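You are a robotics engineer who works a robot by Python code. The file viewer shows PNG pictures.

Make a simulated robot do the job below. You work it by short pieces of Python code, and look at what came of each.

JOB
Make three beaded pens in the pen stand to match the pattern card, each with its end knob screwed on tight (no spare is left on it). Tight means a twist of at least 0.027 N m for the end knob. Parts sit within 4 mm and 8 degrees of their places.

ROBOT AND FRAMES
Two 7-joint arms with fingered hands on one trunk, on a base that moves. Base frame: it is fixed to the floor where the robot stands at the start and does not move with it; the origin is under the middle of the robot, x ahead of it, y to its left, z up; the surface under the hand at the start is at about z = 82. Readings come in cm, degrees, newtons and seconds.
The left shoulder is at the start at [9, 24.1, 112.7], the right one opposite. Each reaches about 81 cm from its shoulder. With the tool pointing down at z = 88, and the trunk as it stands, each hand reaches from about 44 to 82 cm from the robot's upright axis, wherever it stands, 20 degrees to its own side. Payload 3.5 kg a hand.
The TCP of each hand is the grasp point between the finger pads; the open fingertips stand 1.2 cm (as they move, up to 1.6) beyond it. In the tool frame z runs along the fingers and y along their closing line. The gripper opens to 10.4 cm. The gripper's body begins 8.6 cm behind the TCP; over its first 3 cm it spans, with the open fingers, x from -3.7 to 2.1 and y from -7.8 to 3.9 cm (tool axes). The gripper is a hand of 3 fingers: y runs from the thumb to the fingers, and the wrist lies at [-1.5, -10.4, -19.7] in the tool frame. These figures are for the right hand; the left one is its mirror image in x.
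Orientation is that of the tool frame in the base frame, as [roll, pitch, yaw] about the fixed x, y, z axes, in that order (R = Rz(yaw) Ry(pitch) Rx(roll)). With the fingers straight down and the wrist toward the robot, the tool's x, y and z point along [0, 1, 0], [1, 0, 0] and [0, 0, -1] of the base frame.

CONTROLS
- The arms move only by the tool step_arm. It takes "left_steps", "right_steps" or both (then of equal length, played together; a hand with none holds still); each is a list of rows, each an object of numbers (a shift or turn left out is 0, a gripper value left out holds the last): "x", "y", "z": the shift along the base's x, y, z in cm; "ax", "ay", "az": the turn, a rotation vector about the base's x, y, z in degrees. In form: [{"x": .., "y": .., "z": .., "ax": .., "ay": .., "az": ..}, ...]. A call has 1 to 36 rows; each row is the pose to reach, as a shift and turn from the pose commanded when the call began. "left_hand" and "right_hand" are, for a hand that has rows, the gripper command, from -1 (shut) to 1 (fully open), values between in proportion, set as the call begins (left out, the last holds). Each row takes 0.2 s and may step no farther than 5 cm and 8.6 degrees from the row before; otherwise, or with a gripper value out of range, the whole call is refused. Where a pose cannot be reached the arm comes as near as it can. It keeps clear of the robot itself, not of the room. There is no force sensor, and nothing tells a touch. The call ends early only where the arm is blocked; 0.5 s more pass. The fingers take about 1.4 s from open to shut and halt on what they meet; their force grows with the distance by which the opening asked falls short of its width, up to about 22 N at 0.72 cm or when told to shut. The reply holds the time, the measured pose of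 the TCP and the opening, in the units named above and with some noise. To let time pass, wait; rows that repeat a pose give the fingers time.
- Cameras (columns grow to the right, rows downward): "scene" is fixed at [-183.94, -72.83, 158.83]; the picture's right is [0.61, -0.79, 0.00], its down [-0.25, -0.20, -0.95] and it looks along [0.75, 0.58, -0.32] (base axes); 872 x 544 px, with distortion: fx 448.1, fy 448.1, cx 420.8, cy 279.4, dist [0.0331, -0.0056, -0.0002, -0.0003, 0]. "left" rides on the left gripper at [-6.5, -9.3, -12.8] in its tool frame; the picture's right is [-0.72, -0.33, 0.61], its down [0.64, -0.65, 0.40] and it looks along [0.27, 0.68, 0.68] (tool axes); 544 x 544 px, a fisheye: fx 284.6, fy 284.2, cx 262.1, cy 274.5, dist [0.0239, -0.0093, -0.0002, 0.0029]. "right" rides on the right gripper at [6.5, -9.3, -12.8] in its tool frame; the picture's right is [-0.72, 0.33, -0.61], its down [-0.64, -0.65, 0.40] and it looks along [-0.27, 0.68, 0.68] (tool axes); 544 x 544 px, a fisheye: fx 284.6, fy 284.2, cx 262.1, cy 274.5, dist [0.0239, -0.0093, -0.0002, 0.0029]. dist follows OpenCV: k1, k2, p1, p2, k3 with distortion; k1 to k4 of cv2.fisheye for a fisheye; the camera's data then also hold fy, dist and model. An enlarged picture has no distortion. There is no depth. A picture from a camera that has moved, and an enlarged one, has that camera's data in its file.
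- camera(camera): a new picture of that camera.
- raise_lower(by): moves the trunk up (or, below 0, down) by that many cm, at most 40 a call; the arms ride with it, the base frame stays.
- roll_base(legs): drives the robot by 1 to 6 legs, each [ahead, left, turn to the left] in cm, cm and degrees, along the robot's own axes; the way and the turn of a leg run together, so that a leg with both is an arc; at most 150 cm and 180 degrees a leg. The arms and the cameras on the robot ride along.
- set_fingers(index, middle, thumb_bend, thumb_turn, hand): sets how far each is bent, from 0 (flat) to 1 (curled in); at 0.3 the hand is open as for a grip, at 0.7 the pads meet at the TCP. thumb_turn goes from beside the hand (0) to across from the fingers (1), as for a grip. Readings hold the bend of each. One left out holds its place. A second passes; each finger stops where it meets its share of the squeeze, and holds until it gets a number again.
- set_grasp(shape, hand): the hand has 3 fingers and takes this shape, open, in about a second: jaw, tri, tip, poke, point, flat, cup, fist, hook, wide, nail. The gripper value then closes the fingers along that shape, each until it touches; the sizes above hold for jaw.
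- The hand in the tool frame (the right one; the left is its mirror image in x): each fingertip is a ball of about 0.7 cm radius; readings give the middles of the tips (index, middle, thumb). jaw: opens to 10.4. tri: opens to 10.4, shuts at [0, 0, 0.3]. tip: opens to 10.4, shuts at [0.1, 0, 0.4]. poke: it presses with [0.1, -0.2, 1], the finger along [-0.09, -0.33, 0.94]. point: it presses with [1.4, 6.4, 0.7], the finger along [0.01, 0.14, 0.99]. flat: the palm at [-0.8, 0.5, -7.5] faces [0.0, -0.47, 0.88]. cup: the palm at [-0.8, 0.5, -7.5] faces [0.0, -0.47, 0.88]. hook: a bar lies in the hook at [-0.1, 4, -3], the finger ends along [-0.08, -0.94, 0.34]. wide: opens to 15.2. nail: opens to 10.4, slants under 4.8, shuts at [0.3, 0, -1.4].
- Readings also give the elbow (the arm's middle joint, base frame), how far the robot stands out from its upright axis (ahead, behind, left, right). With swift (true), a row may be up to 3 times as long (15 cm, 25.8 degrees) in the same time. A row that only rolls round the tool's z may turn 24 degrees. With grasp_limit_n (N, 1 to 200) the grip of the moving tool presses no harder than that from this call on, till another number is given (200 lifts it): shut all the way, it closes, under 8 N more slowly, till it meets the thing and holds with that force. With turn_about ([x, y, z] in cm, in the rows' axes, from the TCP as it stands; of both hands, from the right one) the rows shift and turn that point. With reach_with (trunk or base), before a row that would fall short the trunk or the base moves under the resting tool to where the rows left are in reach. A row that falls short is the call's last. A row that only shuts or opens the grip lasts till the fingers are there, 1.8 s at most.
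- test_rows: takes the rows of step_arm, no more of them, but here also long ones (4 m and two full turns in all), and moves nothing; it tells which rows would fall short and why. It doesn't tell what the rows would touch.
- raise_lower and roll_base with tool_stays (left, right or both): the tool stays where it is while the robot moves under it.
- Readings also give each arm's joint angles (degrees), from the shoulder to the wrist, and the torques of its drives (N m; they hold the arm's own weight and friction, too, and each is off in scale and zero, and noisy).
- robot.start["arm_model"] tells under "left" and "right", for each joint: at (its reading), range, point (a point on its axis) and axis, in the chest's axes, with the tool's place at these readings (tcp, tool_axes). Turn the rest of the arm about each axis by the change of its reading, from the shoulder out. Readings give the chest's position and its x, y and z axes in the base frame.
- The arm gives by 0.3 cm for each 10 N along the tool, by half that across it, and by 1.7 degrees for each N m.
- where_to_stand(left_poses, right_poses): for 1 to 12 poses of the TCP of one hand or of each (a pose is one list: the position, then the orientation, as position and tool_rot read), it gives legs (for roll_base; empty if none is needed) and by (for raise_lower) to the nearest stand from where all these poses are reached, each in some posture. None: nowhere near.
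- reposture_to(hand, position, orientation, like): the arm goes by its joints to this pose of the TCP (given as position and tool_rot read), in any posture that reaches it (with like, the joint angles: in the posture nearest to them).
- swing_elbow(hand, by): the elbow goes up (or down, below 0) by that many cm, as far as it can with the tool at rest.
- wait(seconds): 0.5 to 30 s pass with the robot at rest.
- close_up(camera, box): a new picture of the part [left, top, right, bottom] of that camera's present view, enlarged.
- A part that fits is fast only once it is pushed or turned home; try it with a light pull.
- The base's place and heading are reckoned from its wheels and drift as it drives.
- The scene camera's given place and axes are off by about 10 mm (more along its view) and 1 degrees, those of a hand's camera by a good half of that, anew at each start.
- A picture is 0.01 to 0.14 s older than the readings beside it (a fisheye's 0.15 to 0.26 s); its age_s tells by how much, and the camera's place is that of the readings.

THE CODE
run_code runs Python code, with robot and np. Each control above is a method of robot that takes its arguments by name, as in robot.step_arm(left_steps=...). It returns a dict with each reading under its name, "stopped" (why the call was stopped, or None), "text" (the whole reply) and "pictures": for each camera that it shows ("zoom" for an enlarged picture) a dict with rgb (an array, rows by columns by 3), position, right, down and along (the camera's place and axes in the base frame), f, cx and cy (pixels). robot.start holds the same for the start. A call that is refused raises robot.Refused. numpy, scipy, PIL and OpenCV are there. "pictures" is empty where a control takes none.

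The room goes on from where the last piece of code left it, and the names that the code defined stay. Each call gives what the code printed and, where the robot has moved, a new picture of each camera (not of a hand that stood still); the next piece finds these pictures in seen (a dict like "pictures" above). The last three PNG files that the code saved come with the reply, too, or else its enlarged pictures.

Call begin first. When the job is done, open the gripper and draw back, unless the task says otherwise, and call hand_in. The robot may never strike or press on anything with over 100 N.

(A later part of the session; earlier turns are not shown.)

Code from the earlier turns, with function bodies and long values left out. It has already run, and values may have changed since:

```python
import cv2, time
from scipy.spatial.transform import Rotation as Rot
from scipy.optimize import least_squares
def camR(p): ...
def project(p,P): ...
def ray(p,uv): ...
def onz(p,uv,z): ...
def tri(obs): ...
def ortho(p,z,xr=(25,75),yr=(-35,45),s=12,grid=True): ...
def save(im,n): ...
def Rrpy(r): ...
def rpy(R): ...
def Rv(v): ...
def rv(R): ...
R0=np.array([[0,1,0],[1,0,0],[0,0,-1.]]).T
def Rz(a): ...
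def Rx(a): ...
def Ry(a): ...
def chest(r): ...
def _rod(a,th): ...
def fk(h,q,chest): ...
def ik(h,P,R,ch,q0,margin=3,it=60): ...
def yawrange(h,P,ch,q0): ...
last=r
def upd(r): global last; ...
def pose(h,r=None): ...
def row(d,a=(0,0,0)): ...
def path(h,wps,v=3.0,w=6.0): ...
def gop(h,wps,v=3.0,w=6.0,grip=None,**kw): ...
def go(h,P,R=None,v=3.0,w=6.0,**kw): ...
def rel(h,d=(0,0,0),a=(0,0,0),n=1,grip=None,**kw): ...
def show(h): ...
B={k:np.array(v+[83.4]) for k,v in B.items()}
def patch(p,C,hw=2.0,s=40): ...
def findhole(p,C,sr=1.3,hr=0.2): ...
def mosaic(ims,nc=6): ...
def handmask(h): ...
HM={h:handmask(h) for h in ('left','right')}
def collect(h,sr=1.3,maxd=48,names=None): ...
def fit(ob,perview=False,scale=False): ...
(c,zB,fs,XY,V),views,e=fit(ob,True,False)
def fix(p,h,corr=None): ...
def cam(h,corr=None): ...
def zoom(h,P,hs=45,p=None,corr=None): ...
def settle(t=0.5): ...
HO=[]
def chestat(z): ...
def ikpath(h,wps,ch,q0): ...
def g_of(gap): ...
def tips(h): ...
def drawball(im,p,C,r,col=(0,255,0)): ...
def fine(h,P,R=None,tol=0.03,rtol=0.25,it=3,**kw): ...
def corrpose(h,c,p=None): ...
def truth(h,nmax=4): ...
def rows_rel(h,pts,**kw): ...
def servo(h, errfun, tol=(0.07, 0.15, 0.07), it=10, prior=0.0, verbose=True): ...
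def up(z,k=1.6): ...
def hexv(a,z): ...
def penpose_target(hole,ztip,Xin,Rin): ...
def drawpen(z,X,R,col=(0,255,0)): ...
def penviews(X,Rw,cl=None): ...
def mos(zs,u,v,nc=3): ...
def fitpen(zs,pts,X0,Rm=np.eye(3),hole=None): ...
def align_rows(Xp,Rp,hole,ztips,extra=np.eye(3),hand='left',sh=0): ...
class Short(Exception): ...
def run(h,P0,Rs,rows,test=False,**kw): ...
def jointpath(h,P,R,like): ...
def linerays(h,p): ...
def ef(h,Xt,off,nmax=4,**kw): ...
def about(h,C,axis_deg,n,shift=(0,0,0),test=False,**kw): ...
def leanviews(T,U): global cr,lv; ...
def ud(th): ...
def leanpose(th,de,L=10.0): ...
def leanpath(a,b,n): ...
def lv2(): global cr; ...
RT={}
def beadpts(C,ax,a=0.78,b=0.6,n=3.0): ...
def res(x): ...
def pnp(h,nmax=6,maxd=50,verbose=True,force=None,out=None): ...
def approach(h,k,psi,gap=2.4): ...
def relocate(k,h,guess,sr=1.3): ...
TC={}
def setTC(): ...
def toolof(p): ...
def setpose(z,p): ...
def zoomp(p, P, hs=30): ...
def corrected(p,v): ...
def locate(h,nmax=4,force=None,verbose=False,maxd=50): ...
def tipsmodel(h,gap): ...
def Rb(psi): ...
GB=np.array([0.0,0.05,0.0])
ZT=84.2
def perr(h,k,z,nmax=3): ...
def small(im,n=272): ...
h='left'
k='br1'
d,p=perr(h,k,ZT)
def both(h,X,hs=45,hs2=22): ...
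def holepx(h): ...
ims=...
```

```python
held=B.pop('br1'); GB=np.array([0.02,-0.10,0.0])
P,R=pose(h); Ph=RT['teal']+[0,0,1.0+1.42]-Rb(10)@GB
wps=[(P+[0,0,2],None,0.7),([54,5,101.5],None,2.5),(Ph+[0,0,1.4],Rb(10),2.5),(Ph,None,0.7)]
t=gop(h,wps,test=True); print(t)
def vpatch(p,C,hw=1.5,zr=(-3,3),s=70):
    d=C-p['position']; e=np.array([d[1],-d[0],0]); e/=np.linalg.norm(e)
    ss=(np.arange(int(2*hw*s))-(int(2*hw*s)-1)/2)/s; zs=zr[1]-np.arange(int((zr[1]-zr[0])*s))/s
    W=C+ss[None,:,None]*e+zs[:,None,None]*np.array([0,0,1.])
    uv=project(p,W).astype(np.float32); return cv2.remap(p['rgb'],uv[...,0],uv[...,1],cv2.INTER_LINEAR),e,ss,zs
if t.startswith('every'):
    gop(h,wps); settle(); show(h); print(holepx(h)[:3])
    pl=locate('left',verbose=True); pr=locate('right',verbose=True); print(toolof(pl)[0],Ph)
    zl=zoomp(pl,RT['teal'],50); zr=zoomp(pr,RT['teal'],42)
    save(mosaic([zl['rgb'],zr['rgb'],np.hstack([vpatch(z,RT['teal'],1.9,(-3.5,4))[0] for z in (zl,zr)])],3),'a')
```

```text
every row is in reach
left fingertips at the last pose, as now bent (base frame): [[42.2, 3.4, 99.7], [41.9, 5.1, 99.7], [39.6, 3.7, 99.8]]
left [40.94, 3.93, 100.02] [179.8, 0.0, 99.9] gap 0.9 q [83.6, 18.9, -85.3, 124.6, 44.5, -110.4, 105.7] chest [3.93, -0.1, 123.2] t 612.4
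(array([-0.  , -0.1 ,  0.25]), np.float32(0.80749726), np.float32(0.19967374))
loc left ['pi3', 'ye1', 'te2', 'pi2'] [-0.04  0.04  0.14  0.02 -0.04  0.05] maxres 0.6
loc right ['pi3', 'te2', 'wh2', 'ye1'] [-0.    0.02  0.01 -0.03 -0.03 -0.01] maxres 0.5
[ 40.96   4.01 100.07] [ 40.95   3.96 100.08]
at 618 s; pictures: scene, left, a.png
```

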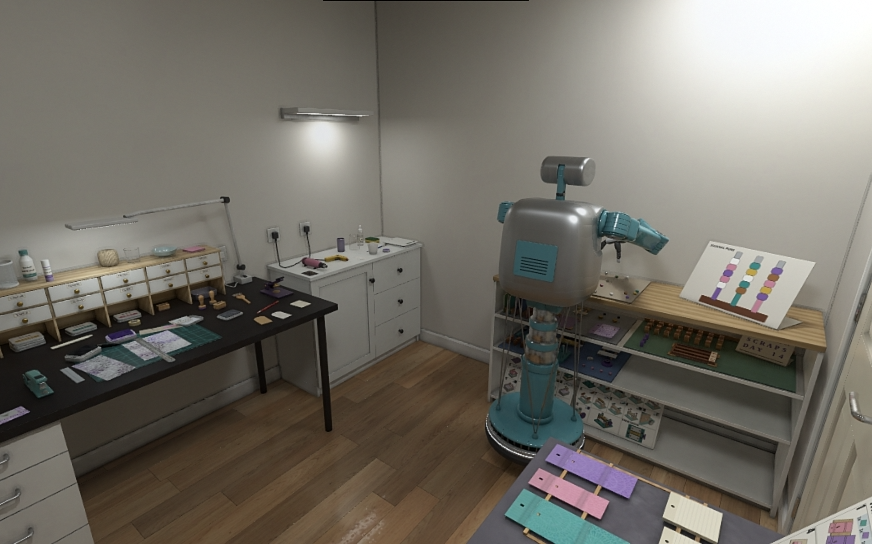

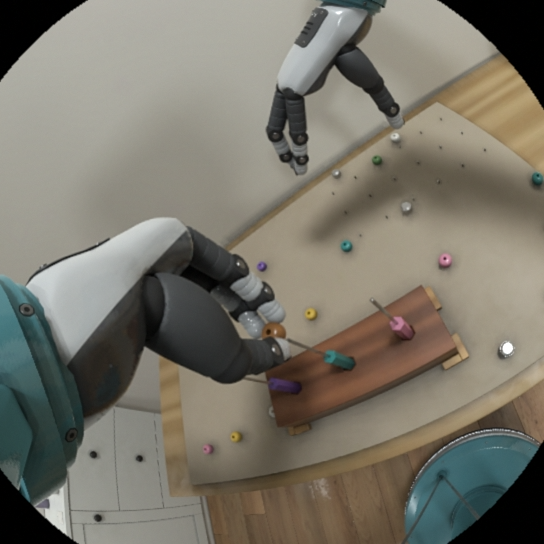

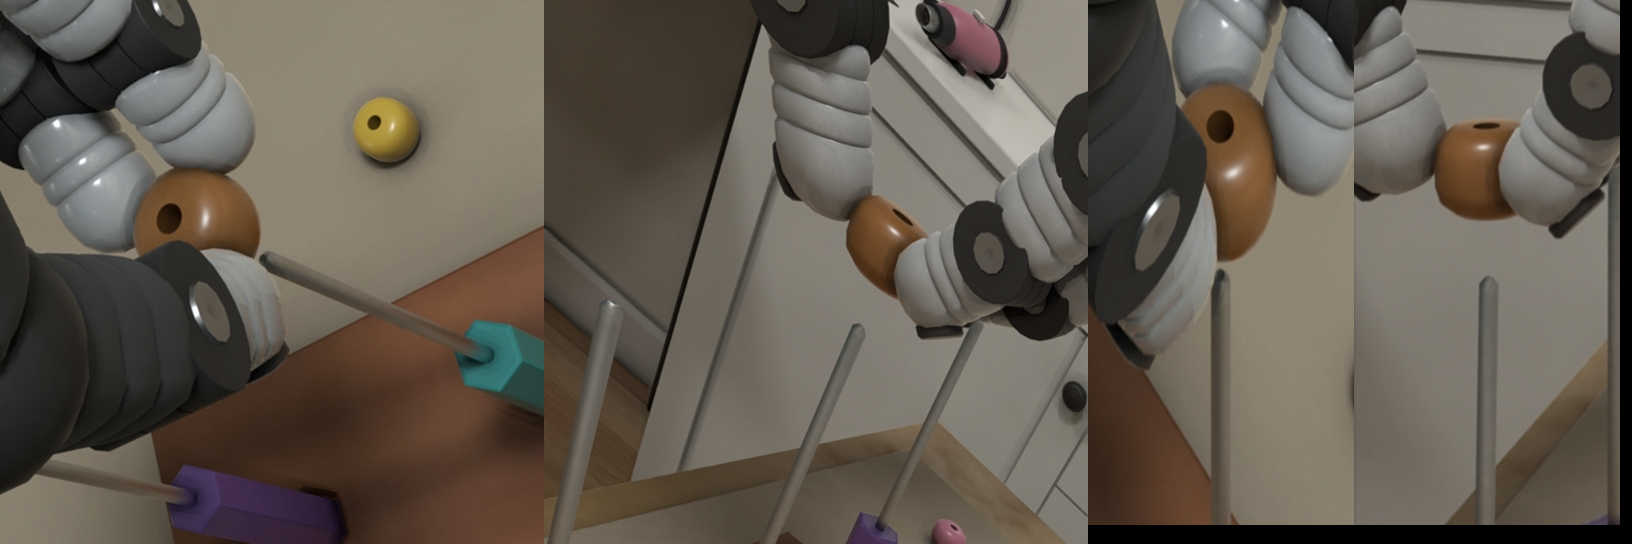

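```python
def vviews(h,C,ps=None,zr=(-2.5,3.0),hw=1.5):
    o='right' if h=='left' else 'left'
    pa,pb=ps or (cam(h),cam(o))
    return np.hstack([vpatch(zoomp(p,np.array(C)+[0,0,0.3],hs),np.array(C),hw,zr)[0] for p,hs in ((pa,45),(pb,40))])
ims=[]
rel(h,[0,-0.02,-1.45],n=7); x=holepx(h); print(x[:3]); ims.append(vviews(h,RT['teal']))
if np.linalg.norm(x[0]-[0,-0.1,0.25])<0.12:
    rel(h,[0,0,-1.1],n=5); ims.append(vviews(h,RT['teal']))
save(np.hstack(ims),'a')
```

```text
(array([-0.  , -0.1 ,  0.25]), np.float32(0.81967044), np.float32(0.19995815))
at 627 s; pictures: scene, left, a.png
```

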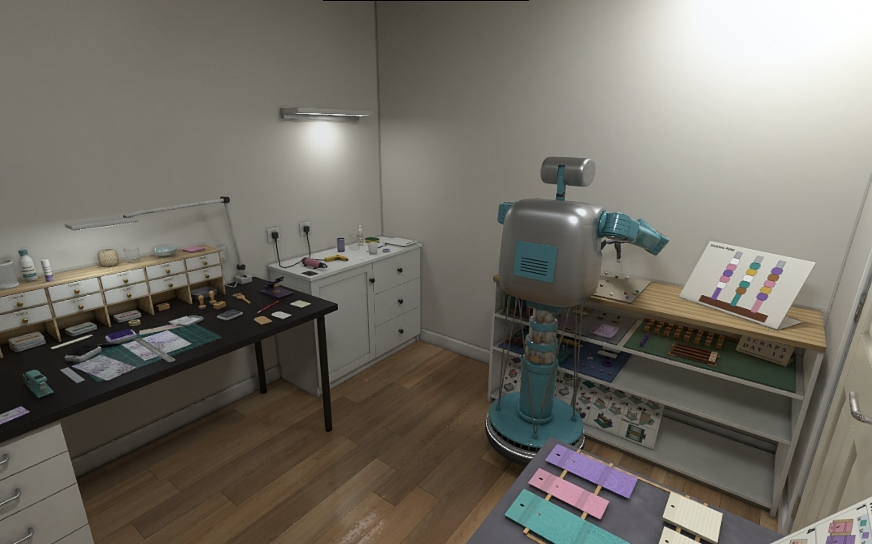

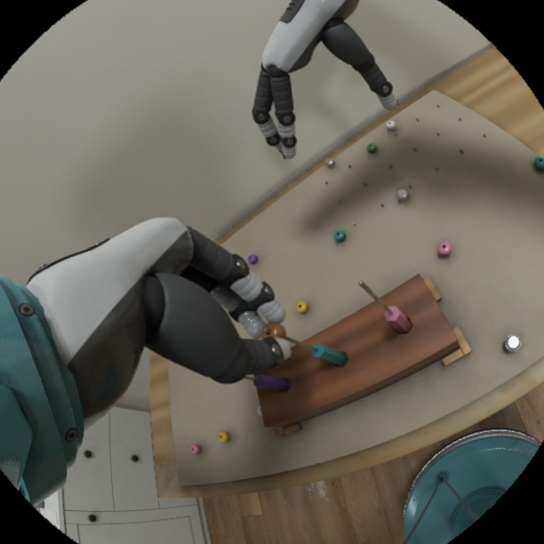

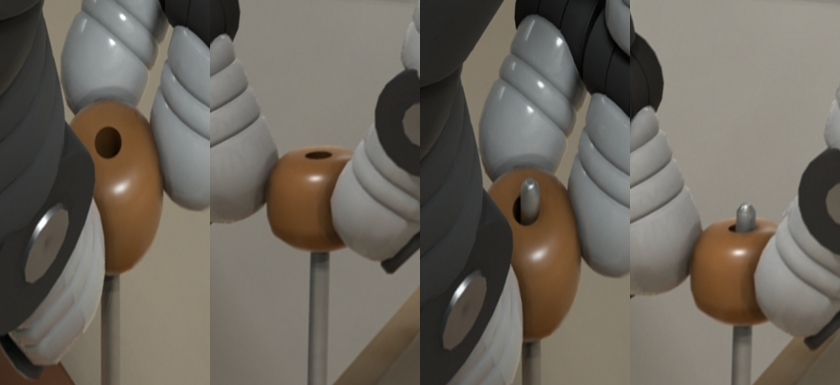

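```python
rel(h,grip=g_of(2.4)); settle(); rel(h,[0,0,3.0],n=4); settle()
HOL={'purple':HO[0],'teal':HO[1],'pink':HO[2]}; ON={'purple':[],'teal':['br1'],'pink':[]}
def rodline(z,C,zr=(-1.6,-0.6),rng_=0.6):
    im,e,ss,zs=vpatch(z,C,1.0,zr,100); pr=cv2.GaussianBlur(im.astype(np.float32),(0,0),0.8)
    g=np.median(np.abs(np.gradient(pr,axis=1)).sum(2),axis=0); g=np.sqrt(g); best=[]
    f=im.astype(np.float32).mean(0)
    for w in (27,28,29,30):
        for i in range(6,len(ss)-w-6):
            c=(ss[i]+ss[i+w])/2
            if abs(c)<rng_:
                flat=min(g[max(0,i-8):i-3].mean(),g[i+w+4:i+w+9].mean()) if i>=8 else 9
                best.append((min(g[i],g[i+w])+0.3*(g[i]+g[i+w])-0.6*flat,c,w))
    best.sort(reverse=True); sc,c,w=best[0]; rival=max(b[0] for b in best if abs(b[1]-c)>0.06)
    X=C+c*e+[0,0,np.mean(zr)]; d=X-z['position']; n=np.array([d[1],-d[0],0]); n/=np.linalg.norm(n)
    return X,n,sc,rival
def findrod(pen,pa,pb,zr=(-1.6,-0.7)):
    C=RT[pen]; za=zoomp(pa,C-[0,0,0.3],42); zb=zoomp(pb,C+[0,0,0.3],40); o=[rodline(z,C,zr) for z in (za,zb)]
    xy=np.linalg.solve([n[:2] for X,n,_,_ in o],[n[:2]@X[:2] for X,n,_,_ in o])
    H=HOL[pen][:2]; xy=H+(xy-H)*(97.6-85)/(97.67+np.mean(zr)-85)
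    return np.r_[xy,97.67],[round(float(a[2]-a[3]),1) for a in o],(za,zb)
def overlay(zs,C,pts,hw=1.4,zr=(-2.2,3.0)):
    out=[]
    for z in zs:
        q=dict(z); q['rgb']=z['rgb'].copy()
        for X,col in pts:
            uv=project(z,X); cv2.circle(q['rgb'],(int(uv[0]*16),int(uv[1]*16)),28,col,-1,cv2.LINE_AA,4)
        out.append(vpatch(q,C,hw,zr,60)[0])
    return np.hstack(out)
pl=locate('left'); pr=locate('right'); X,q,zs=findrod('teal',pl,pr); print(X,q,RT['teal'])
save(mosaic([overlay(zs,RT['teal'],[(X,(0,255,0))]),zoomp(pr,[40.7,3.8,93],60)['rgb']]),'a')
```

```text
[40.97  4.2  97.67] [4.0, 5.0] [40.85  3.96 97.66]
at 638 s; pictures: scene, left, a.png
```

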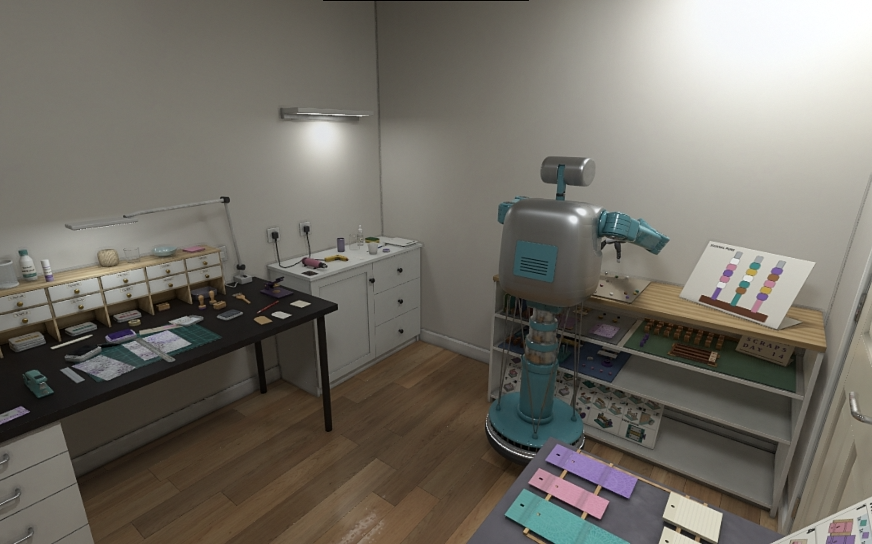

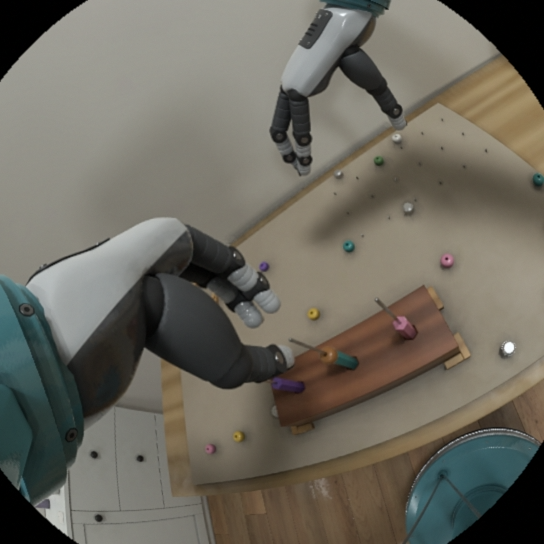

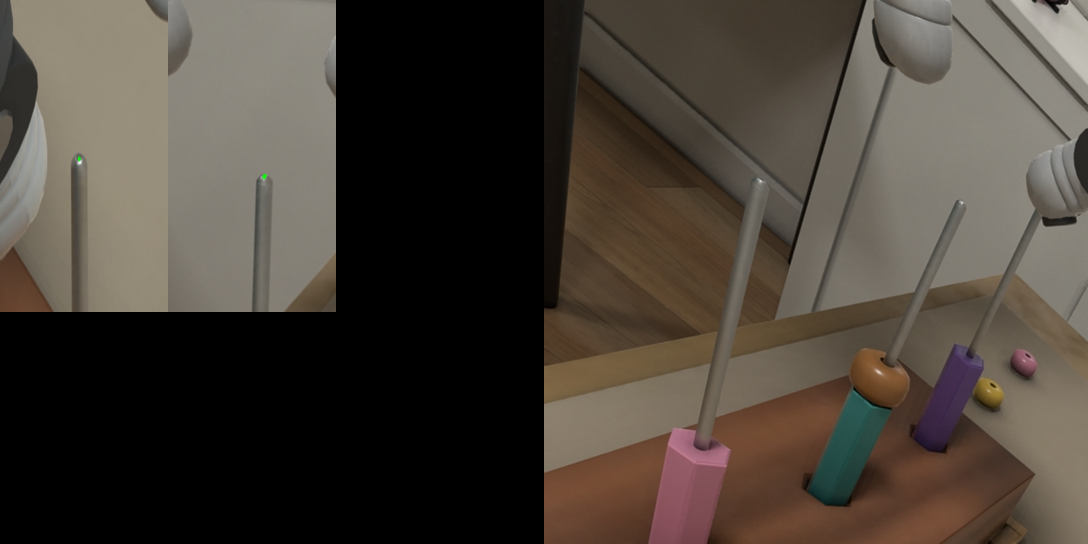

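```python
RT['teal']=X
def other(h): return 'right' if h=='left' else 'left'
def spheres(h,P,R):
    s=1 if h=='left' else -1
    L=[((1.5*s,-10.4,-19.7),5.3),((1.5*s,-6.5,-14.5),3.4),((0.8*s,-2,-9.5),3.3),((0.5*s,2,-7),2.4),((-6.5*s,-9.3,-12.8),1.8),((-7.5*s,-11.8,-15.3),1.8),((-3*s,-7.5,-13),1.4),((0,-4.2,-5),1.5),((0,-2.8,-1.8),1.1),((0.9,4,-3.3),1.1),((-0.9,4,-3.3),1.1)]
    return np.array([P+R@np.array(c) for c,r in L]),np.array([r for c,r in L])
def clear(h,P,R,skip=None):
    C,r=spheres(h,np.array(P,float),R); out={}
    m=9e9
    for k,X in RT.items():
        if k==skip: continue
        d=np.sqrt(((C[:,:2]-X[:2])**2).sum(1)+np.maximum(C[:,2]-98.5,0)**2)-r-0.8; m=min(m,d.min())
    out['pens']=m
    q=np.maximum(np.maximum([37.2,-6.2,0]-C,C-[44.25,13.8,86.97]),0); out['stand']=(np.linalg.norm(q,axis=1)-r).min()
    out['xmax']=(C[:,0]+r).max()
    o=other(h); C2,r2=spheres(o,*pose(o)); C2=np.r_[C2,tips(o)]; r2=np.r_[r2,1,1,1]
    out['hand']=(np.linalg.norm(C[:,None]-C2[None],axis=2)-r[:,None]-r2[None]).min()
    return {k:round(float(v),1) for k,v in out.items()}
def safego(h,wps,v=2.5,w=6,minpen=0.8,skip=None,**kw):
    P0,Rs,rows=path(h,wps,v,w); cs=[clear(h,P,R,skip) for P,R in rows]
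    mp=min(c['pens'] for c in cs); mh=min(c['hand'] for c in cs); mx=max(c['xmax'] for c in cs)
    if mp<minpen or mh<1.5 or mx>74.0: print('clearance',mp,mh,mx); raise Short()
    t=run(h,P0,Rs,rows,test=True)
    if not t.startswith('every'): print(t); raise Short()
    if kw.get('grip') is not None: kw[h+'_hand']=kw.pop('grip')
    kw.pop('grip',None)
    return run(h,P0,Rs,rows,**kw)
def avgcam(h,n=3):
    ps=[cam(h) for i in range(n)]; q=dict(ps[-1]); q['position']=np.mean([p['position'] for p in ps],0)
    q['right'],q['down'],q['along']=Rot.from_matrix([camR(p) for p in ps]).mean().as_matrix(); return q
def locate(h,nmax=4,force=None,verbose=False,maxd=55,navg=1):
    p=avgcam(h,navg); cand=[]
    for k,C in B.items():
        u,v=project(p,C); d=C-p['position']; D=np.linalg.norm(d)
        if k==force: cand.append((0,k)); continue
        if not(20<u<524 and 20<v<524) or np.hypot(u-262,v-274)>280 or HM[h][int(v),int(u)] or D>maxd or -d[2]/D<0.3: continue
        cand.append((D+(15 if -d[2]/D>0.95 else 0),k))
    ob=[]
    for _,k in sorted(cand):
        D=np.linalg.norm(B[k]-p['position']); z=zoomp(p,B[k],max(22,int(285*2.0/D)))
        try: X,sc,rad,im=findhole(z,B[k],0.5)
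        except Exception: continue
        if sc>0.35 and 0.183<rad<0.215: d=X-z['position']; ob.append((k,d/np.linalg.norm(d)))
        if len(ob)>=nmax: break
    sg=np.array([.1,.1,.1,.06,.06,.06])/np.sqrt(min(navg,3))
    def res(v):
        R=Rv(v[3:]); return np.concatenate([np.cross(B[k]-p['position']-v[:3],R@d)/0.005 for k,d in ob]+[v/sg])
    s=least_squares(res,np.zeros(6),loss='soft_l1'); q=corrected(p,s.x); q['seen']=[k for k,d in ob]; q['res']=float(np.abs(s.fun[:-6]).max()) if ob else 0
    if verbose: print('loc',h,q['seen'],s.x,'maxres',round(q['res'],1))
    return q
GBs={'left':np.array([0.02,-0.10,0]),'right':np.array([-0.02,-0.10,0])}; ZT=84.15; ZTR=101.5; LOG=[]
def perr(h,k,z,R=None,navg=1):
    p=locate(h,3,force=k,navg=navg); P,Rc=toolof(p); return np.r_[B[k][:2],z]-(P+Rc@GBs[h]),p,Rc
def descend(h,k,psi,gap=2.8,via=()):
    R=Rb(psi); P,Rc=pose(h); xy=B[k][:2]-(R@GBs[h])[:2]; wps=[]
    if P[2]<ZTR-1.5: wps.append((np.r_[P[:2],ZTR],None,1.5))
    wps+=list(via)+[(np.r_[xy,max(ZTR-1,96)],R),(np.r_[xy,88],R),(np.r_[xy,86.3],R,0.6)]
    safego(h,wps,grip=g_of(gap),grasp_limit_n=1.5); settle(); z=86.3
    for zn in (85.2,84.55,ZT,None):
        d,p,Rc=perr(h,k,z,navg=3 if zn in (ZT,None) else 1); a=rv(R@Rc.T); print(' ',z,d,p['seen'],round(p['res'],1),'rot',a,last[h+'_joint torques'][0])
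        if k not in p['seen']: save(zoomp(p,B[k],60)['rgb'],'a'); raise Short()
        if zn is None: break
        rel(h,d*[0.8,0.8,0.8]+[0,0,zn-z],a if z>86 else (0,0,0),n=3); settle(); z=zn
    for i in range(3):
        if np.abs(d[:2]).max()<0.08 and abs(d[2])<0.07: break
        rel(h,d*0.8); settle(); d,p,Rc=perr(h,k,z,navg=3); print('  fix',d,last[h+'_joint torques'][0])
    return d,p
HELD={}
def holeinhand(h,zt):
    p=cam(h); P,R=toolof(p); C=P+R@np.array([0,-0.1,zt]); z=zoomp(p,C,42)
    X,sc,rad,im=findhole(z,C,0.45); d=R.T@(X-z['position']); c=R.T@(z['position']-P)
    return c+d*(zt-c[2])/d[2],round(float(sc),2),round(float(rad),3),z
def close(h,k,d):
    zt=ZT-d[2]-zB; before=holeinhand(h,zt)
    rel(h,grip=g_of(1.7)); rel(h,grip=-1,grasp_limit_n=1.5); settle(); a=holeinhand(h,zt)
    rel(h,[0,0,1.2],n=3); b=holeinhand(h,zt); print('hole in hand',before[0],a[:3],b[:3],'gap',last[h+'_finger_gap'])
    LOG[:]=[before[3]['rgb'],b[3]['rgb']]; save(mosaic([small(i,312) for i in LOG]),'a')
    if np.linalg.norm(b[0]-a[0])>0.1 or np.linalg.norm(b[0]-before[0])>0.25 or b[1]<0.25: raise Short()
    HELD[h]=(k,b[0]); B.pop(k)
d,p=descend('left','pu2',0); close('left','pu2',d)
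```

```text
86.3 [-0.19  0.24 -0.07] ['pu2', 'te2', 'gr'] 0.6 rot [-0.07  0.24 -0.42] 14.76
  85.2 [-0.01  0.02 -0.03] ['pu2', 'te2', 'ye1'] 0.9 rot [ 0.26 -0.2   0.1 ] 14.44
  84.55 [-0.06 -0.04  0.03] ['pu2', 'te2', 'ye1'] 0.9 rot [ 0.19 -0.2   0.07] 14.3
  84.15 [-0.02 -0.01  0.  ] ['pu2', 'te2', 'ye1'] 0.5 rot [ 0.25 -0.2   0.07] 14.63
hole in hand [ 0.01 -0.12  0.23] (array([0.07, 0.02, 0.23]), 0.12, 0.197) (array([0.07, 0.03, 0.23]), 0.15, 0.197) gap 0.72
Traceback (most recent call last):
  File "code85", line 81, in <module>
    d,p=descend('left','pu2',0); close('left','pu2',d)
                                 ~~~~~^^^^^^^^^^^^^^^^
  File "code85", line 79, in close
    if np.linalg.norm(b[0]-a[0])>0.1 or np.linalg.norm(b[0]-before[0])>0.25 or b[1]<0.25: raise Short()
                                                                                          ^^^^^^^^^^^^^
Short
at 665 s; pictures: scene, left, a.png
```

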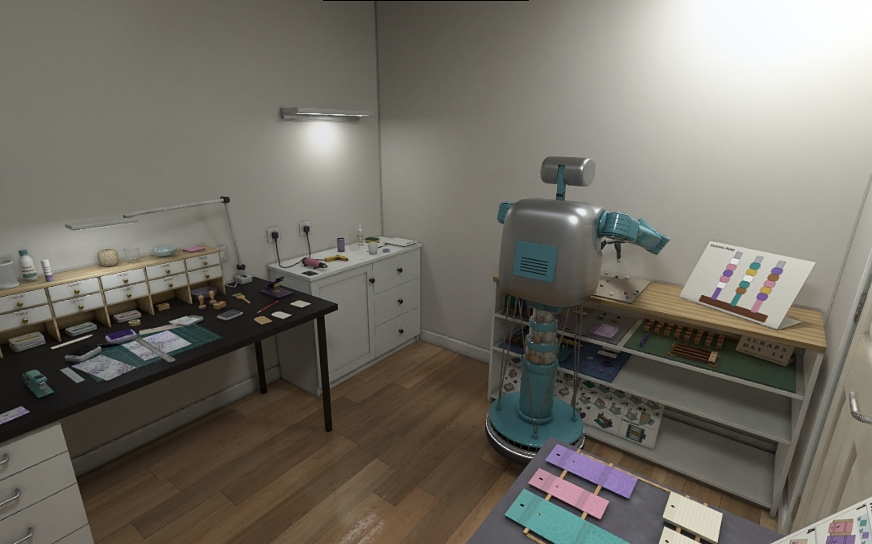

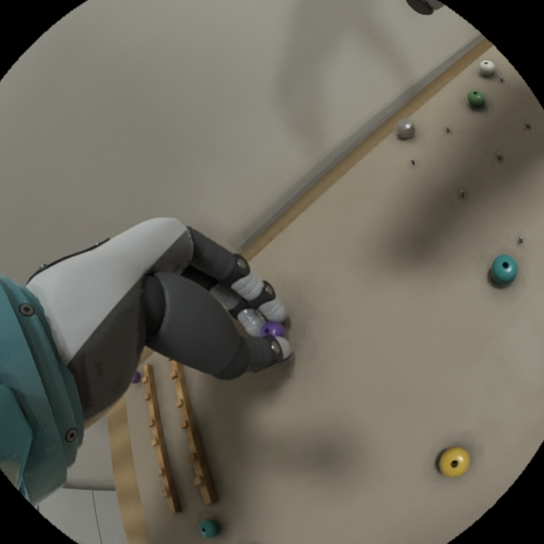

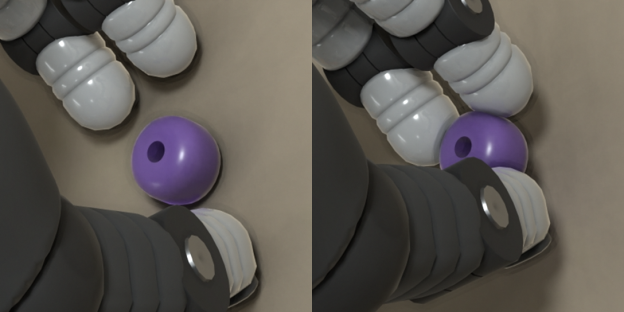

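```python
def holeshape(z,X):
    s=100; im,W=patch(z,X,0.45,s); g=cv2.GaussianBlur(im.astype(np.float32),(0,0),1.0); n=g.shape[0]; c=(n-1)/2
    th=np.linspace(0,2*np.pi,60,endpoint=False); rr=np.arange(11,30,0.25)
    mi=(c+np.outer(np.cos(th),rr)).astype(np.float32); mj=(c+np.outer(np.sin(th),rr)).astype(np.float32)
    pr=np.log(cv2.remap(g,mj,mi,cv2.INTER_CUBIC).max(2)+30); gr=np.gradient(pr,axis=1); r=rr[gr.argmax(1)]/s; w=gr.max(1)
    pts=-np.stack([np.cos(th)*r,np.sin(th)*r],1)
    d=X-z['position']; uu=d[:2]/(-d[2])
    def res(x):
        M=np.eye(2)+np.outer(uu,x[2:4]); q=(pts-x[:2])@np.linalg.inv(M).T; return np.r_[(np.linalg.norm(q,axis=1)-x[4])/0.004,(x[4]-0.2)/0.005]
    s_=least_squares(res,[0,0,0,0,0.2],loss='cauchy'); x=s_.x
    nrm=np.r_[-x[2:4],1.]; return X+np.r_[x[:2],0],nrm/np.linalg.norm(nrm),x[4],float(np.median(np.abs(s_.fun))*0.004)
def holeinhand(h,zt):
    p=cam(h); P,R=toolof(p); C=P+R@np.array([0,-0.05,zt]); z=zoomp(p,C,42)
    X,sc,rad,im=findhole(z,C,0.35); X,nrm,r,e=holeshape(z,X); d=R.T@(X-z['position']); c=R.T@(z['position']-P)
    return c+d*(zt-c[2])/d[2],R.T@-nrm,round(float(r),3),round(e,4),z
p=locate('left'); 
for k in ('te2','ye1'):
    z=zoomp(p,B[k],35); print(k,holeshape(z,findhole(z,B[k],0.4)[0]))
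for i in range(2): print(holeinhand('left',0.23)[:4])
HELD['left']=('pu2',0.23); B.pop('pu2')
PSI={'left':10,'right':-10}
def hover(h,pen,psi=None,via=()):
    psi=PSI[h] if psi is None else psi
    zt=HELD[h][1]; top,ax,r,e,z=holeinhand(h,zt); bot=top+1.16*ax; R=Rb(psi)
    Ph=RT[pen]+[0,0,1.2]-R@bot; P,Rc=pose(h)
    safego(h,[(np.r_[P[:2],max(P[2],ZTR)],None,1.5)]+list(via)+[(np.r_[Ph[:2],ZTR],R),(Ph,R,0.5)],skip=pen); settle()
    return aim(h,pen,1.2)
def aim(h,pen,dz):
    pa=locate(h); pb=locate(other(h)); X,q,zs=findrod(pen,pa,pb); P,R=toolof(pa)
    top,ax,r,e,z=holeinhand(h,HELD[h][1]); Tw=P+R@top; Bw=Tw+1.16*R@ax; d=X+[0,0,dz]-Bw
    print('rod',X,q,'moved',X-RT[pen],'| top',top,'tilt',np.degrees(ax[:2]),r,e,'| need',d,pa['seen'],pb['seen'])
    im=overlay(zs,RT[pen],[(X,(0,255,0)),(Tw,(0,255,255)),(Bw,(255,0,0))]); 
    return dict(d=d,X=X,q=q,im=im,top=top,ax=ax,e=e,dz=dz)
A=hover('left','pink'); save(cv2.resize(A['im'],None,fx=1.6,fy=1.6),'a')
```

```text
te2 (array([56.16, -0.83, 83.91]), array([ 0.01, -0.02,  1.  ]), np.float64(0.19353192069783437), 0.0016033381837498306)
ye1 (array([49.94,  7.3 , 83.91]), array([-0.15,  0.05,  0.99]), np.float64(0.19612688300733255), 0.0016733523161492347)
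(array([0.07, 0.02, 0.23]), array([-0.02,  0.02,  1.  ]), 0.192, 0.0019)
(array([0.07, 0.02, 0.23]), array([-0.02,  0.02,  1.  ]), 0.193, 0.0019)
rod [40.41 -2.47 97.67] [3.5, 3.6] moved [0.05 0.04 0.  ] | top [0.06 0.01 0.23] tilt [-1.7  -0.09] 0.193 0.0018 | need [ 0.17  0.02 -0.1 ] ['pi3', 'br2', 'te3', 'te2'] ['pi3', 'te2', 'wh2', 'ye1']
at 684 s; pictures: scene, left, a.png
```

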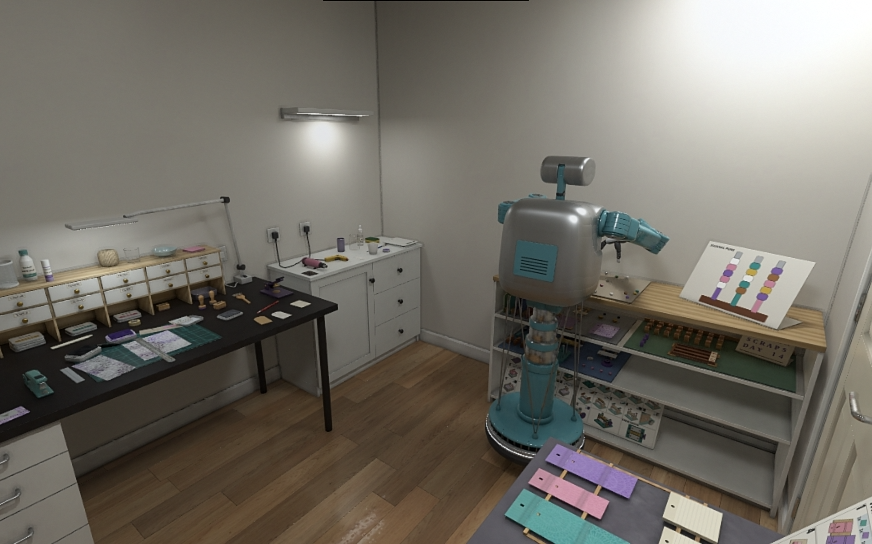

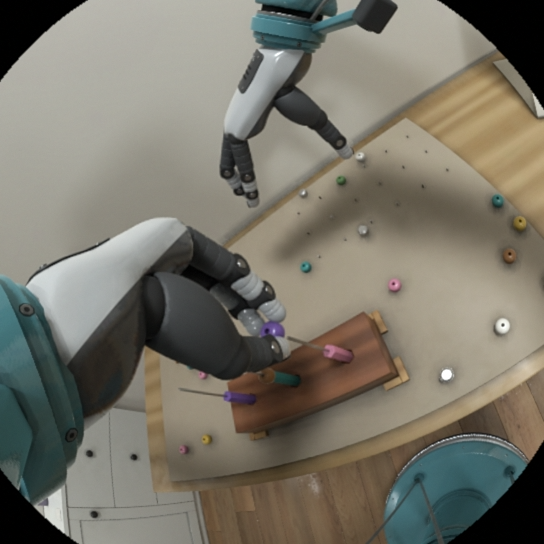

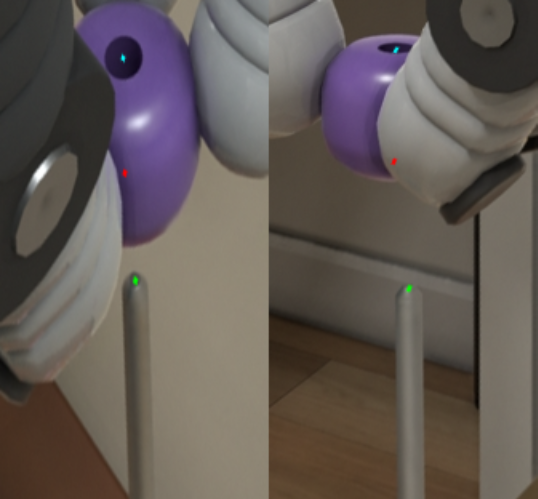

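```python
def thread(h,pen,A):
    if min(A['q'])<1.0 or np.abs(A['ax'][:2]).max()>0.13 or A['e']>0.006: save(A['im'],'a'); print('doubtful'); raise Short()
    RT[pen]=A['X']
    if np.linalg.norm(A['d'][:2])>0.1:
        rel(h,A['d']+[0,0,-0.25],n=2); settle(); A=aim(h,pen,0.95)
        if min(A['q'])<1.0 or np.linalg.norm(A['d'][:2])>0.15: save(A['im'],'a'); print('doubtful'); raise Short()
    rel(h,A['d']*[0.8,0.8,1]+[0,0,-0.3],n=2); rel(h,[0,0,-(A['dz']-0.3)-0.35],n=6)
    t1=holeinhand(h,HELD[h][1]); mv=np.linalg.norm(t1[0]-A['top']); print('moved in hand',round(mv,3))
    if mv<0.07:
        rel(h,[0,0,-0.3],n=2); t1=holeinhand(h,HELD[h][1]); mv=np.linalg.norm(t1[0]-A['top']); print('moved in hand',round(mv,3))
    if mv>=0.08:
        im=vviews(h,RT[pen]); rel(h,[0,0,1.5],n=4); save(mosaic([A['im'],im]),'a'); print('bead pushed'); raise Short()
    rel(h,[0,0,-0.85],n=4); im=vviews(h,RT[pen],zr=(-2.2,3.0),hw=1.2); im=cv2.resize(im,None,fx=312/im.shape[0],fy=312/im.shape[0])
    rel(h,grip=g_of(2.4)); settle(); rel(h,[0,0,3.2],n=3); ON[pen].append(HELD.pop(h)[0])
    fin=small(zoom(other(h),[40.7,HOL[pen][1],94],50)['rgb'],312)
    return np.hstack([A['im'],im,fin])
save(thread('left','pink',A),'a'); print(ON)
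```

```text
rod [40.41 -2.47 97.67] [3.4, 2.4] moved [-0.01 -0.    0.  ] | top [0.06 0.01 0.23] tilt [-1.63 -0.26] 0.193 0.0018 | need [-0.01  0.01 -0.05] ['pi3', 'br2', 'te3', 'te2'] ['pi3', 'te2', 'wh2', 'ye1']
moved in hand 0.0
moved in hand 0.0
{'purple': [], 'teal': ['br1'], 'pink': ['pu2']}
at 705 s; pictures: scene, left, a.png
```

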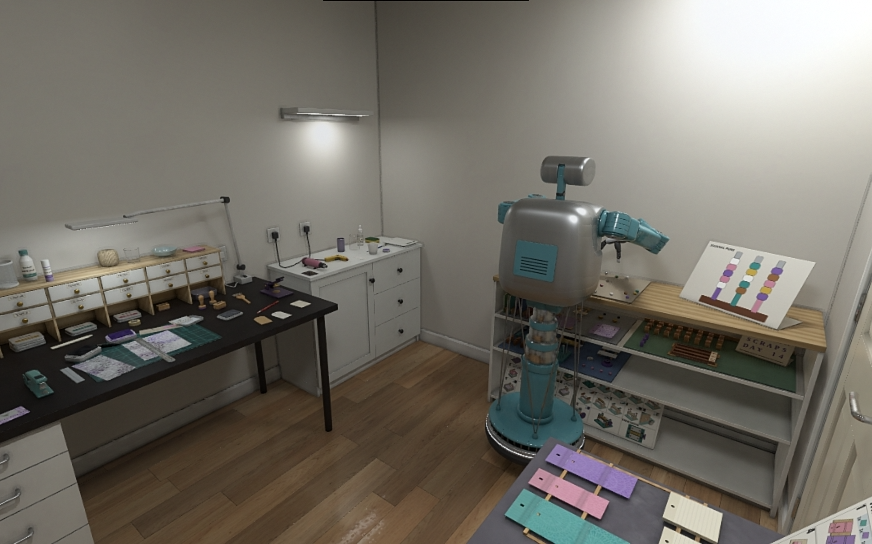

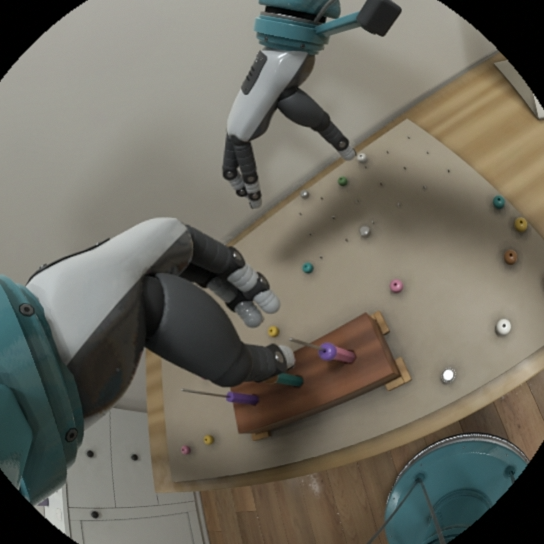

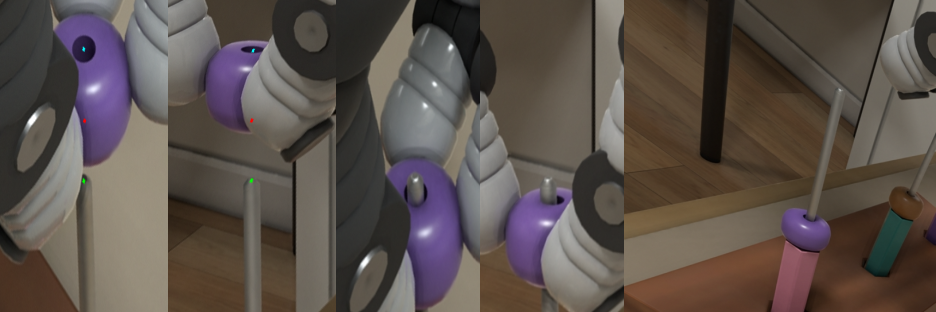

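```python
def close(h,k,d):
    zt=ZT-d[2]-zB; before=holeinhand(h,zt)
    rel(h,grip=g_of(1.7)); rel(h,grip=-1,grasp_limit_n=1.5); settle(); a=holeinhand(h,zt)
    rel(h,[0,0,1.2],n=3); b=holeinhand(h,zt); print('hole in hand',before[0],a[0],b[0],'tilt',np.degrees(b[1][:2]),b[2:4],'gap',last[h+'_finger_gap'])
    LOG[:]=[small(b[4]['rgb'],312)]; save(mosaic([before[4]['rgb'],b[4]['rgb']]),'a')
    if np.linalg.norm(b[0]-a[0])>0.1 or np.linalg.norm(b[0]-before[0])>0.27 or b[3]>0.006 or np.abs(b[1][:2]).max()>0.13: raise Short()
    HELD[h]=(k,zt); B.pop(k)
def finish(h,pen,**kw):
    A=hover(h,pen,**kw); im=thread(h,pen,A); save(np.hstack(LOG+[im]),'a'); print(ON)
def bead(h,k,psi,pen,gap=2.8,**kw):
    d,p=descend(h,k,psi,gap); close(h,k,d); finish(h,pen,**kw)
GBs={'left':np.array([0.03,-0.05,0]),'right':np.array([-0.03,-0.05,0])}
bead('left','ye2',-35,'pink')
```

```text
86.3 [-0.06 -0.1  -0.19] ['ye2', 'wh1', 'ye1'] 0.1 rot [0.04 0.27 0.04] 7.36
  85.2 [-0.12  0.12 -0.01] ['ye2', 'wh1', 'ye1'] 0.3 rot [ 0.38 -0.15  0.05] 7.7
  84.55 [ 0.02  0.13 -0.02] ['ye2', 'wh1', 'ye1'] 0.3 rot [ 0.38 -0.08  0.06] 7.75
  84.15 [-0.13 -0.02 -0.03] ['ye2', 'wh1', 'ye1'] 0.3 rot [ 0.35 -0.11  0.05] 7.41
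  fix [ 0.09 -0.04  0.08] 7.07
  fix [0.02 0.05 0.08] 7.48
  fix [-0.06 -0.01 -0.02] 7.68
hole in hand [-0.01 -0.09  0.26] [-0.12 -0.08  0.26] [-0.13 -0.1   0.26] tilt [-1.57  0.68] (0.191, 0.0026) gap 0.52
rod [40.43 -2.36 97.67] [3.4, 2.5] moved [0.02 0.12 0.  ] | top [ 0.14 -0.38  0.26] tilt [11.44 -6.25] 0.233 0.0138 | need [ 0.55 -0.3  -0.04] ['pi3', 'br2', 'te3', 'te2'] ['pi3', 'te2', 'wh2', 'ye1']
doubtful
Traceback (most recent call last):
  File "code88", line 14, in <module>
    bead('left','ye2',-35,'pink')
    ~~~~^^^^^^^^^^^^^^^^^^^^^^^^^
  File "code88", line 12, in bead
    d,p=descend(h,k,psi,gap); close(h,k,d); finish(h,pen,**kw)
                                            ~~~~~~^^^^^^^^^^^^
  File "code88", line 10, in finish
    A=hover(h,pen,**kw); im=thread(h,pen,A); save(np.hstack(LOG+[im]),'a'); print(ON)
                            ~~~~~~^^^^^^^^^
  File "code87", line 3, in thread
    if min(A['q'])<1.0 or np.abs(A['ax'][:2]).max()>0.13 or A['e']>0.006: save(A['im'],'a'); print('doubtful'); raise Short()
                                                                                                                ^^^^^^^^^^^^^
Short
at 758 s; pictures: scene, left, a.png
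```

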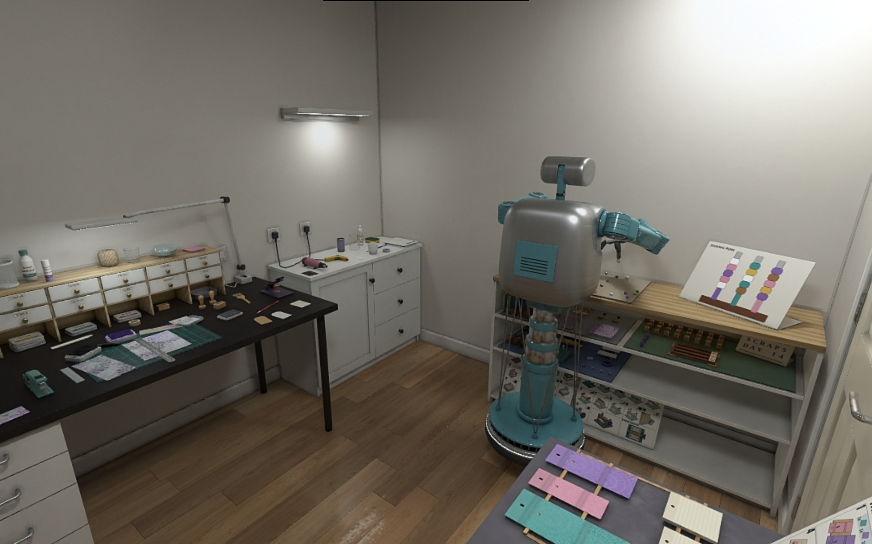

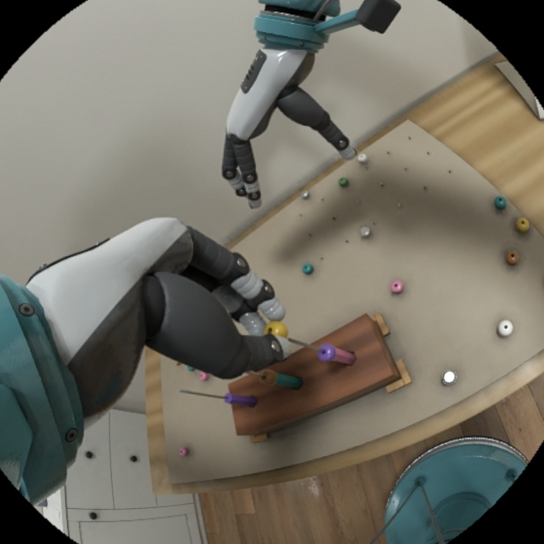

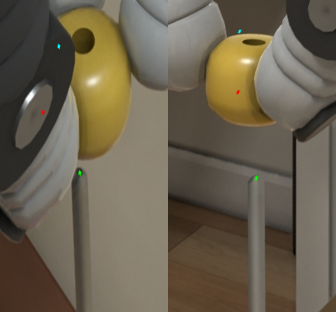

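```python
_a=np.linspace(0,2*np.pi,16,endpoint=False); _ring=np.stack([np.cos(_a),np.sin(_a),0*_a],1)
def ringscore(z,Cs,R=np.eye(3),q=30):
    g=np.log(cv2.GaussianBlur(z['rgb'],(0,0),1.0).max(2).astype(np.float32)+15); Cs=np.asarray(Cs)
    def smp(r):
        uv=project(z,Cs[:,None,:]+r*(_ring@R.T)[None]).astype(np.float32); return cv2.remap(g,uv[...,0],uv[...,1],cv2.INTER_LINEAR)
    df=smp(0.255)-smp(0.145); return np.percentile(df,q,axis=1)+0.3*np.clip(df,0,0.5).mean(1)
def holeinhand(h,zt):
    p=cam(h); P,R=toolof(p); z=zoomp(p,P+R@np.array([0,-0.05,zt]),42)
    gx,gy=np.meshgrid(np.arange(-0.45,0.45,0.02),np.arange(-0.45,0.4,0.02)); Cs=P+np.stack([gx.ravel(),gy.ravel(),np.full(gx.size,zt)],1)@R.T
    X=Cs[ringscore(z,Cs,R).argmax()]; X,nrm,r,e=holeshape(z,X); d=R.T@(X-z['position']); c=R.T@(z['position']-P)
    return c+d*(zt-c[2])/d[2],R.T@-nrm,round(float(r),3),round(e,4),z
def aim(h,pen,dz):
    pa=locate(h); pb=locate(other(h)); X,q,zs=findrod(pen,pa,pb); P,R=toolof(pa)
    top,ax,r,e,z=holeinhand(h,HELD[h][1]); c=TC[h][0]; zz=np.arange(0.05,0.65,0.01)
    Ts=c+np.outer((zz-c[2])/(top[2]-c[2]),top-c); sc=ringscore(zs[1],P+Ts@R.T,q=35); i=sc.argmax()
    if sc[i]>0.12 and 0<i<len(zz)-1: top=Ts[i]; HELD[h]=(HELD[h][0],zz[i])
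    Tw=P+R@top; Bw=Tw+1.16*R@ax; d=X+[0,0,dz]-Bw
    print('rod',X,q,'moved',X-RT[pen],'| top',top,'stereo',round(float(sc[i]),2),'tilt',np.degrees(ax[:2]),r,e,'| need',d,len(pa['seen']),len(pb['seen']))
    im=overlay(zs,RT[pen],[(X,(0,255,0)),(Tw,(0,255,255)),(Bw,(255,0,0))])
    return dict(d=d,X=X,q=q,im=im,top=top,ax=ax,e=e,dz=dz)
A=aim('left','pink',1.2); save(cv2.resize(A['im'],None,fx=1.6,fy=1.6),'a')
```

```text
rod [40.42 -2.35 97.67] [3.9, 2.2] moved [0.01 0.13 0.  ] | top [-0.11 -0.04  0.32] stereo 0.65 tilt [-1.99 -0.9 ] 0.189 0.0024 | need [0.02 0.14 0.05] 4 4
at 765 s; pictures: a.png
```

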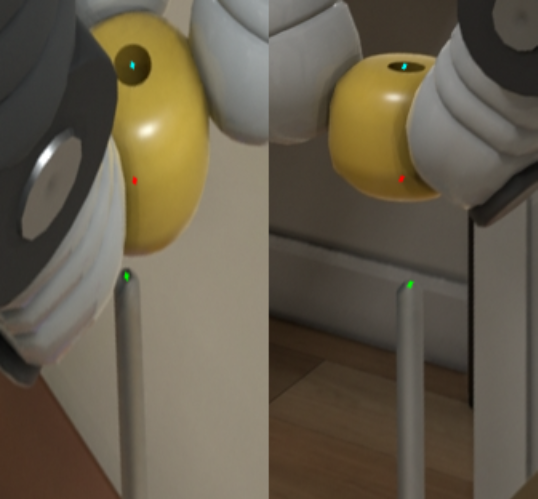

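```python
im=thread('left','pink',A); print(ON)
safego('left',[([41,-2,101.5],None),([44,19,101.5],Rb(0)),([47,23,92],Rb(-25))]); settle()
p1=locate('left',verbose=True); z1=zoomp(p1,[40,15,83.5],70)
safego('left',[([44,21,93],Rb(-95))]); settle()
p2=locate('left',verbose=True); z2=zoomp(p2,[40,15,83.5],60)
save(im,'a'); save(mosaic([z1['rgb'],z2['rgb']]),'b')
```

```text
rod [40.42 -2.35 97.67] [3.7, 2.4] moved [-0.01  0.    0.  ] | top [-0.11 -0.04  0.31] stereo 0.63 tilt [-2.49 -1.66] 0.191 0.0025 | need [-0.01  0.03  0.06] 4 4
moved in hand 0.0
moved in hand 0.001
{'purple': [], 'teal': ['br1'], 'pink': ['pu2', 'ye2']}
loc left ['pi2', 'pi1', 'ye1', 'te2'] [-0.07  0.1   0.12  0.08  0.01 -0.06] maxres 0.3
loc left ['wh1', 'pi3', 'wh3'] [-0.17  0.02  0.09 -0.03  0.02  0.07] maxres 0.2
at 800 s; pictures: scene, left, a.png, b.png
```

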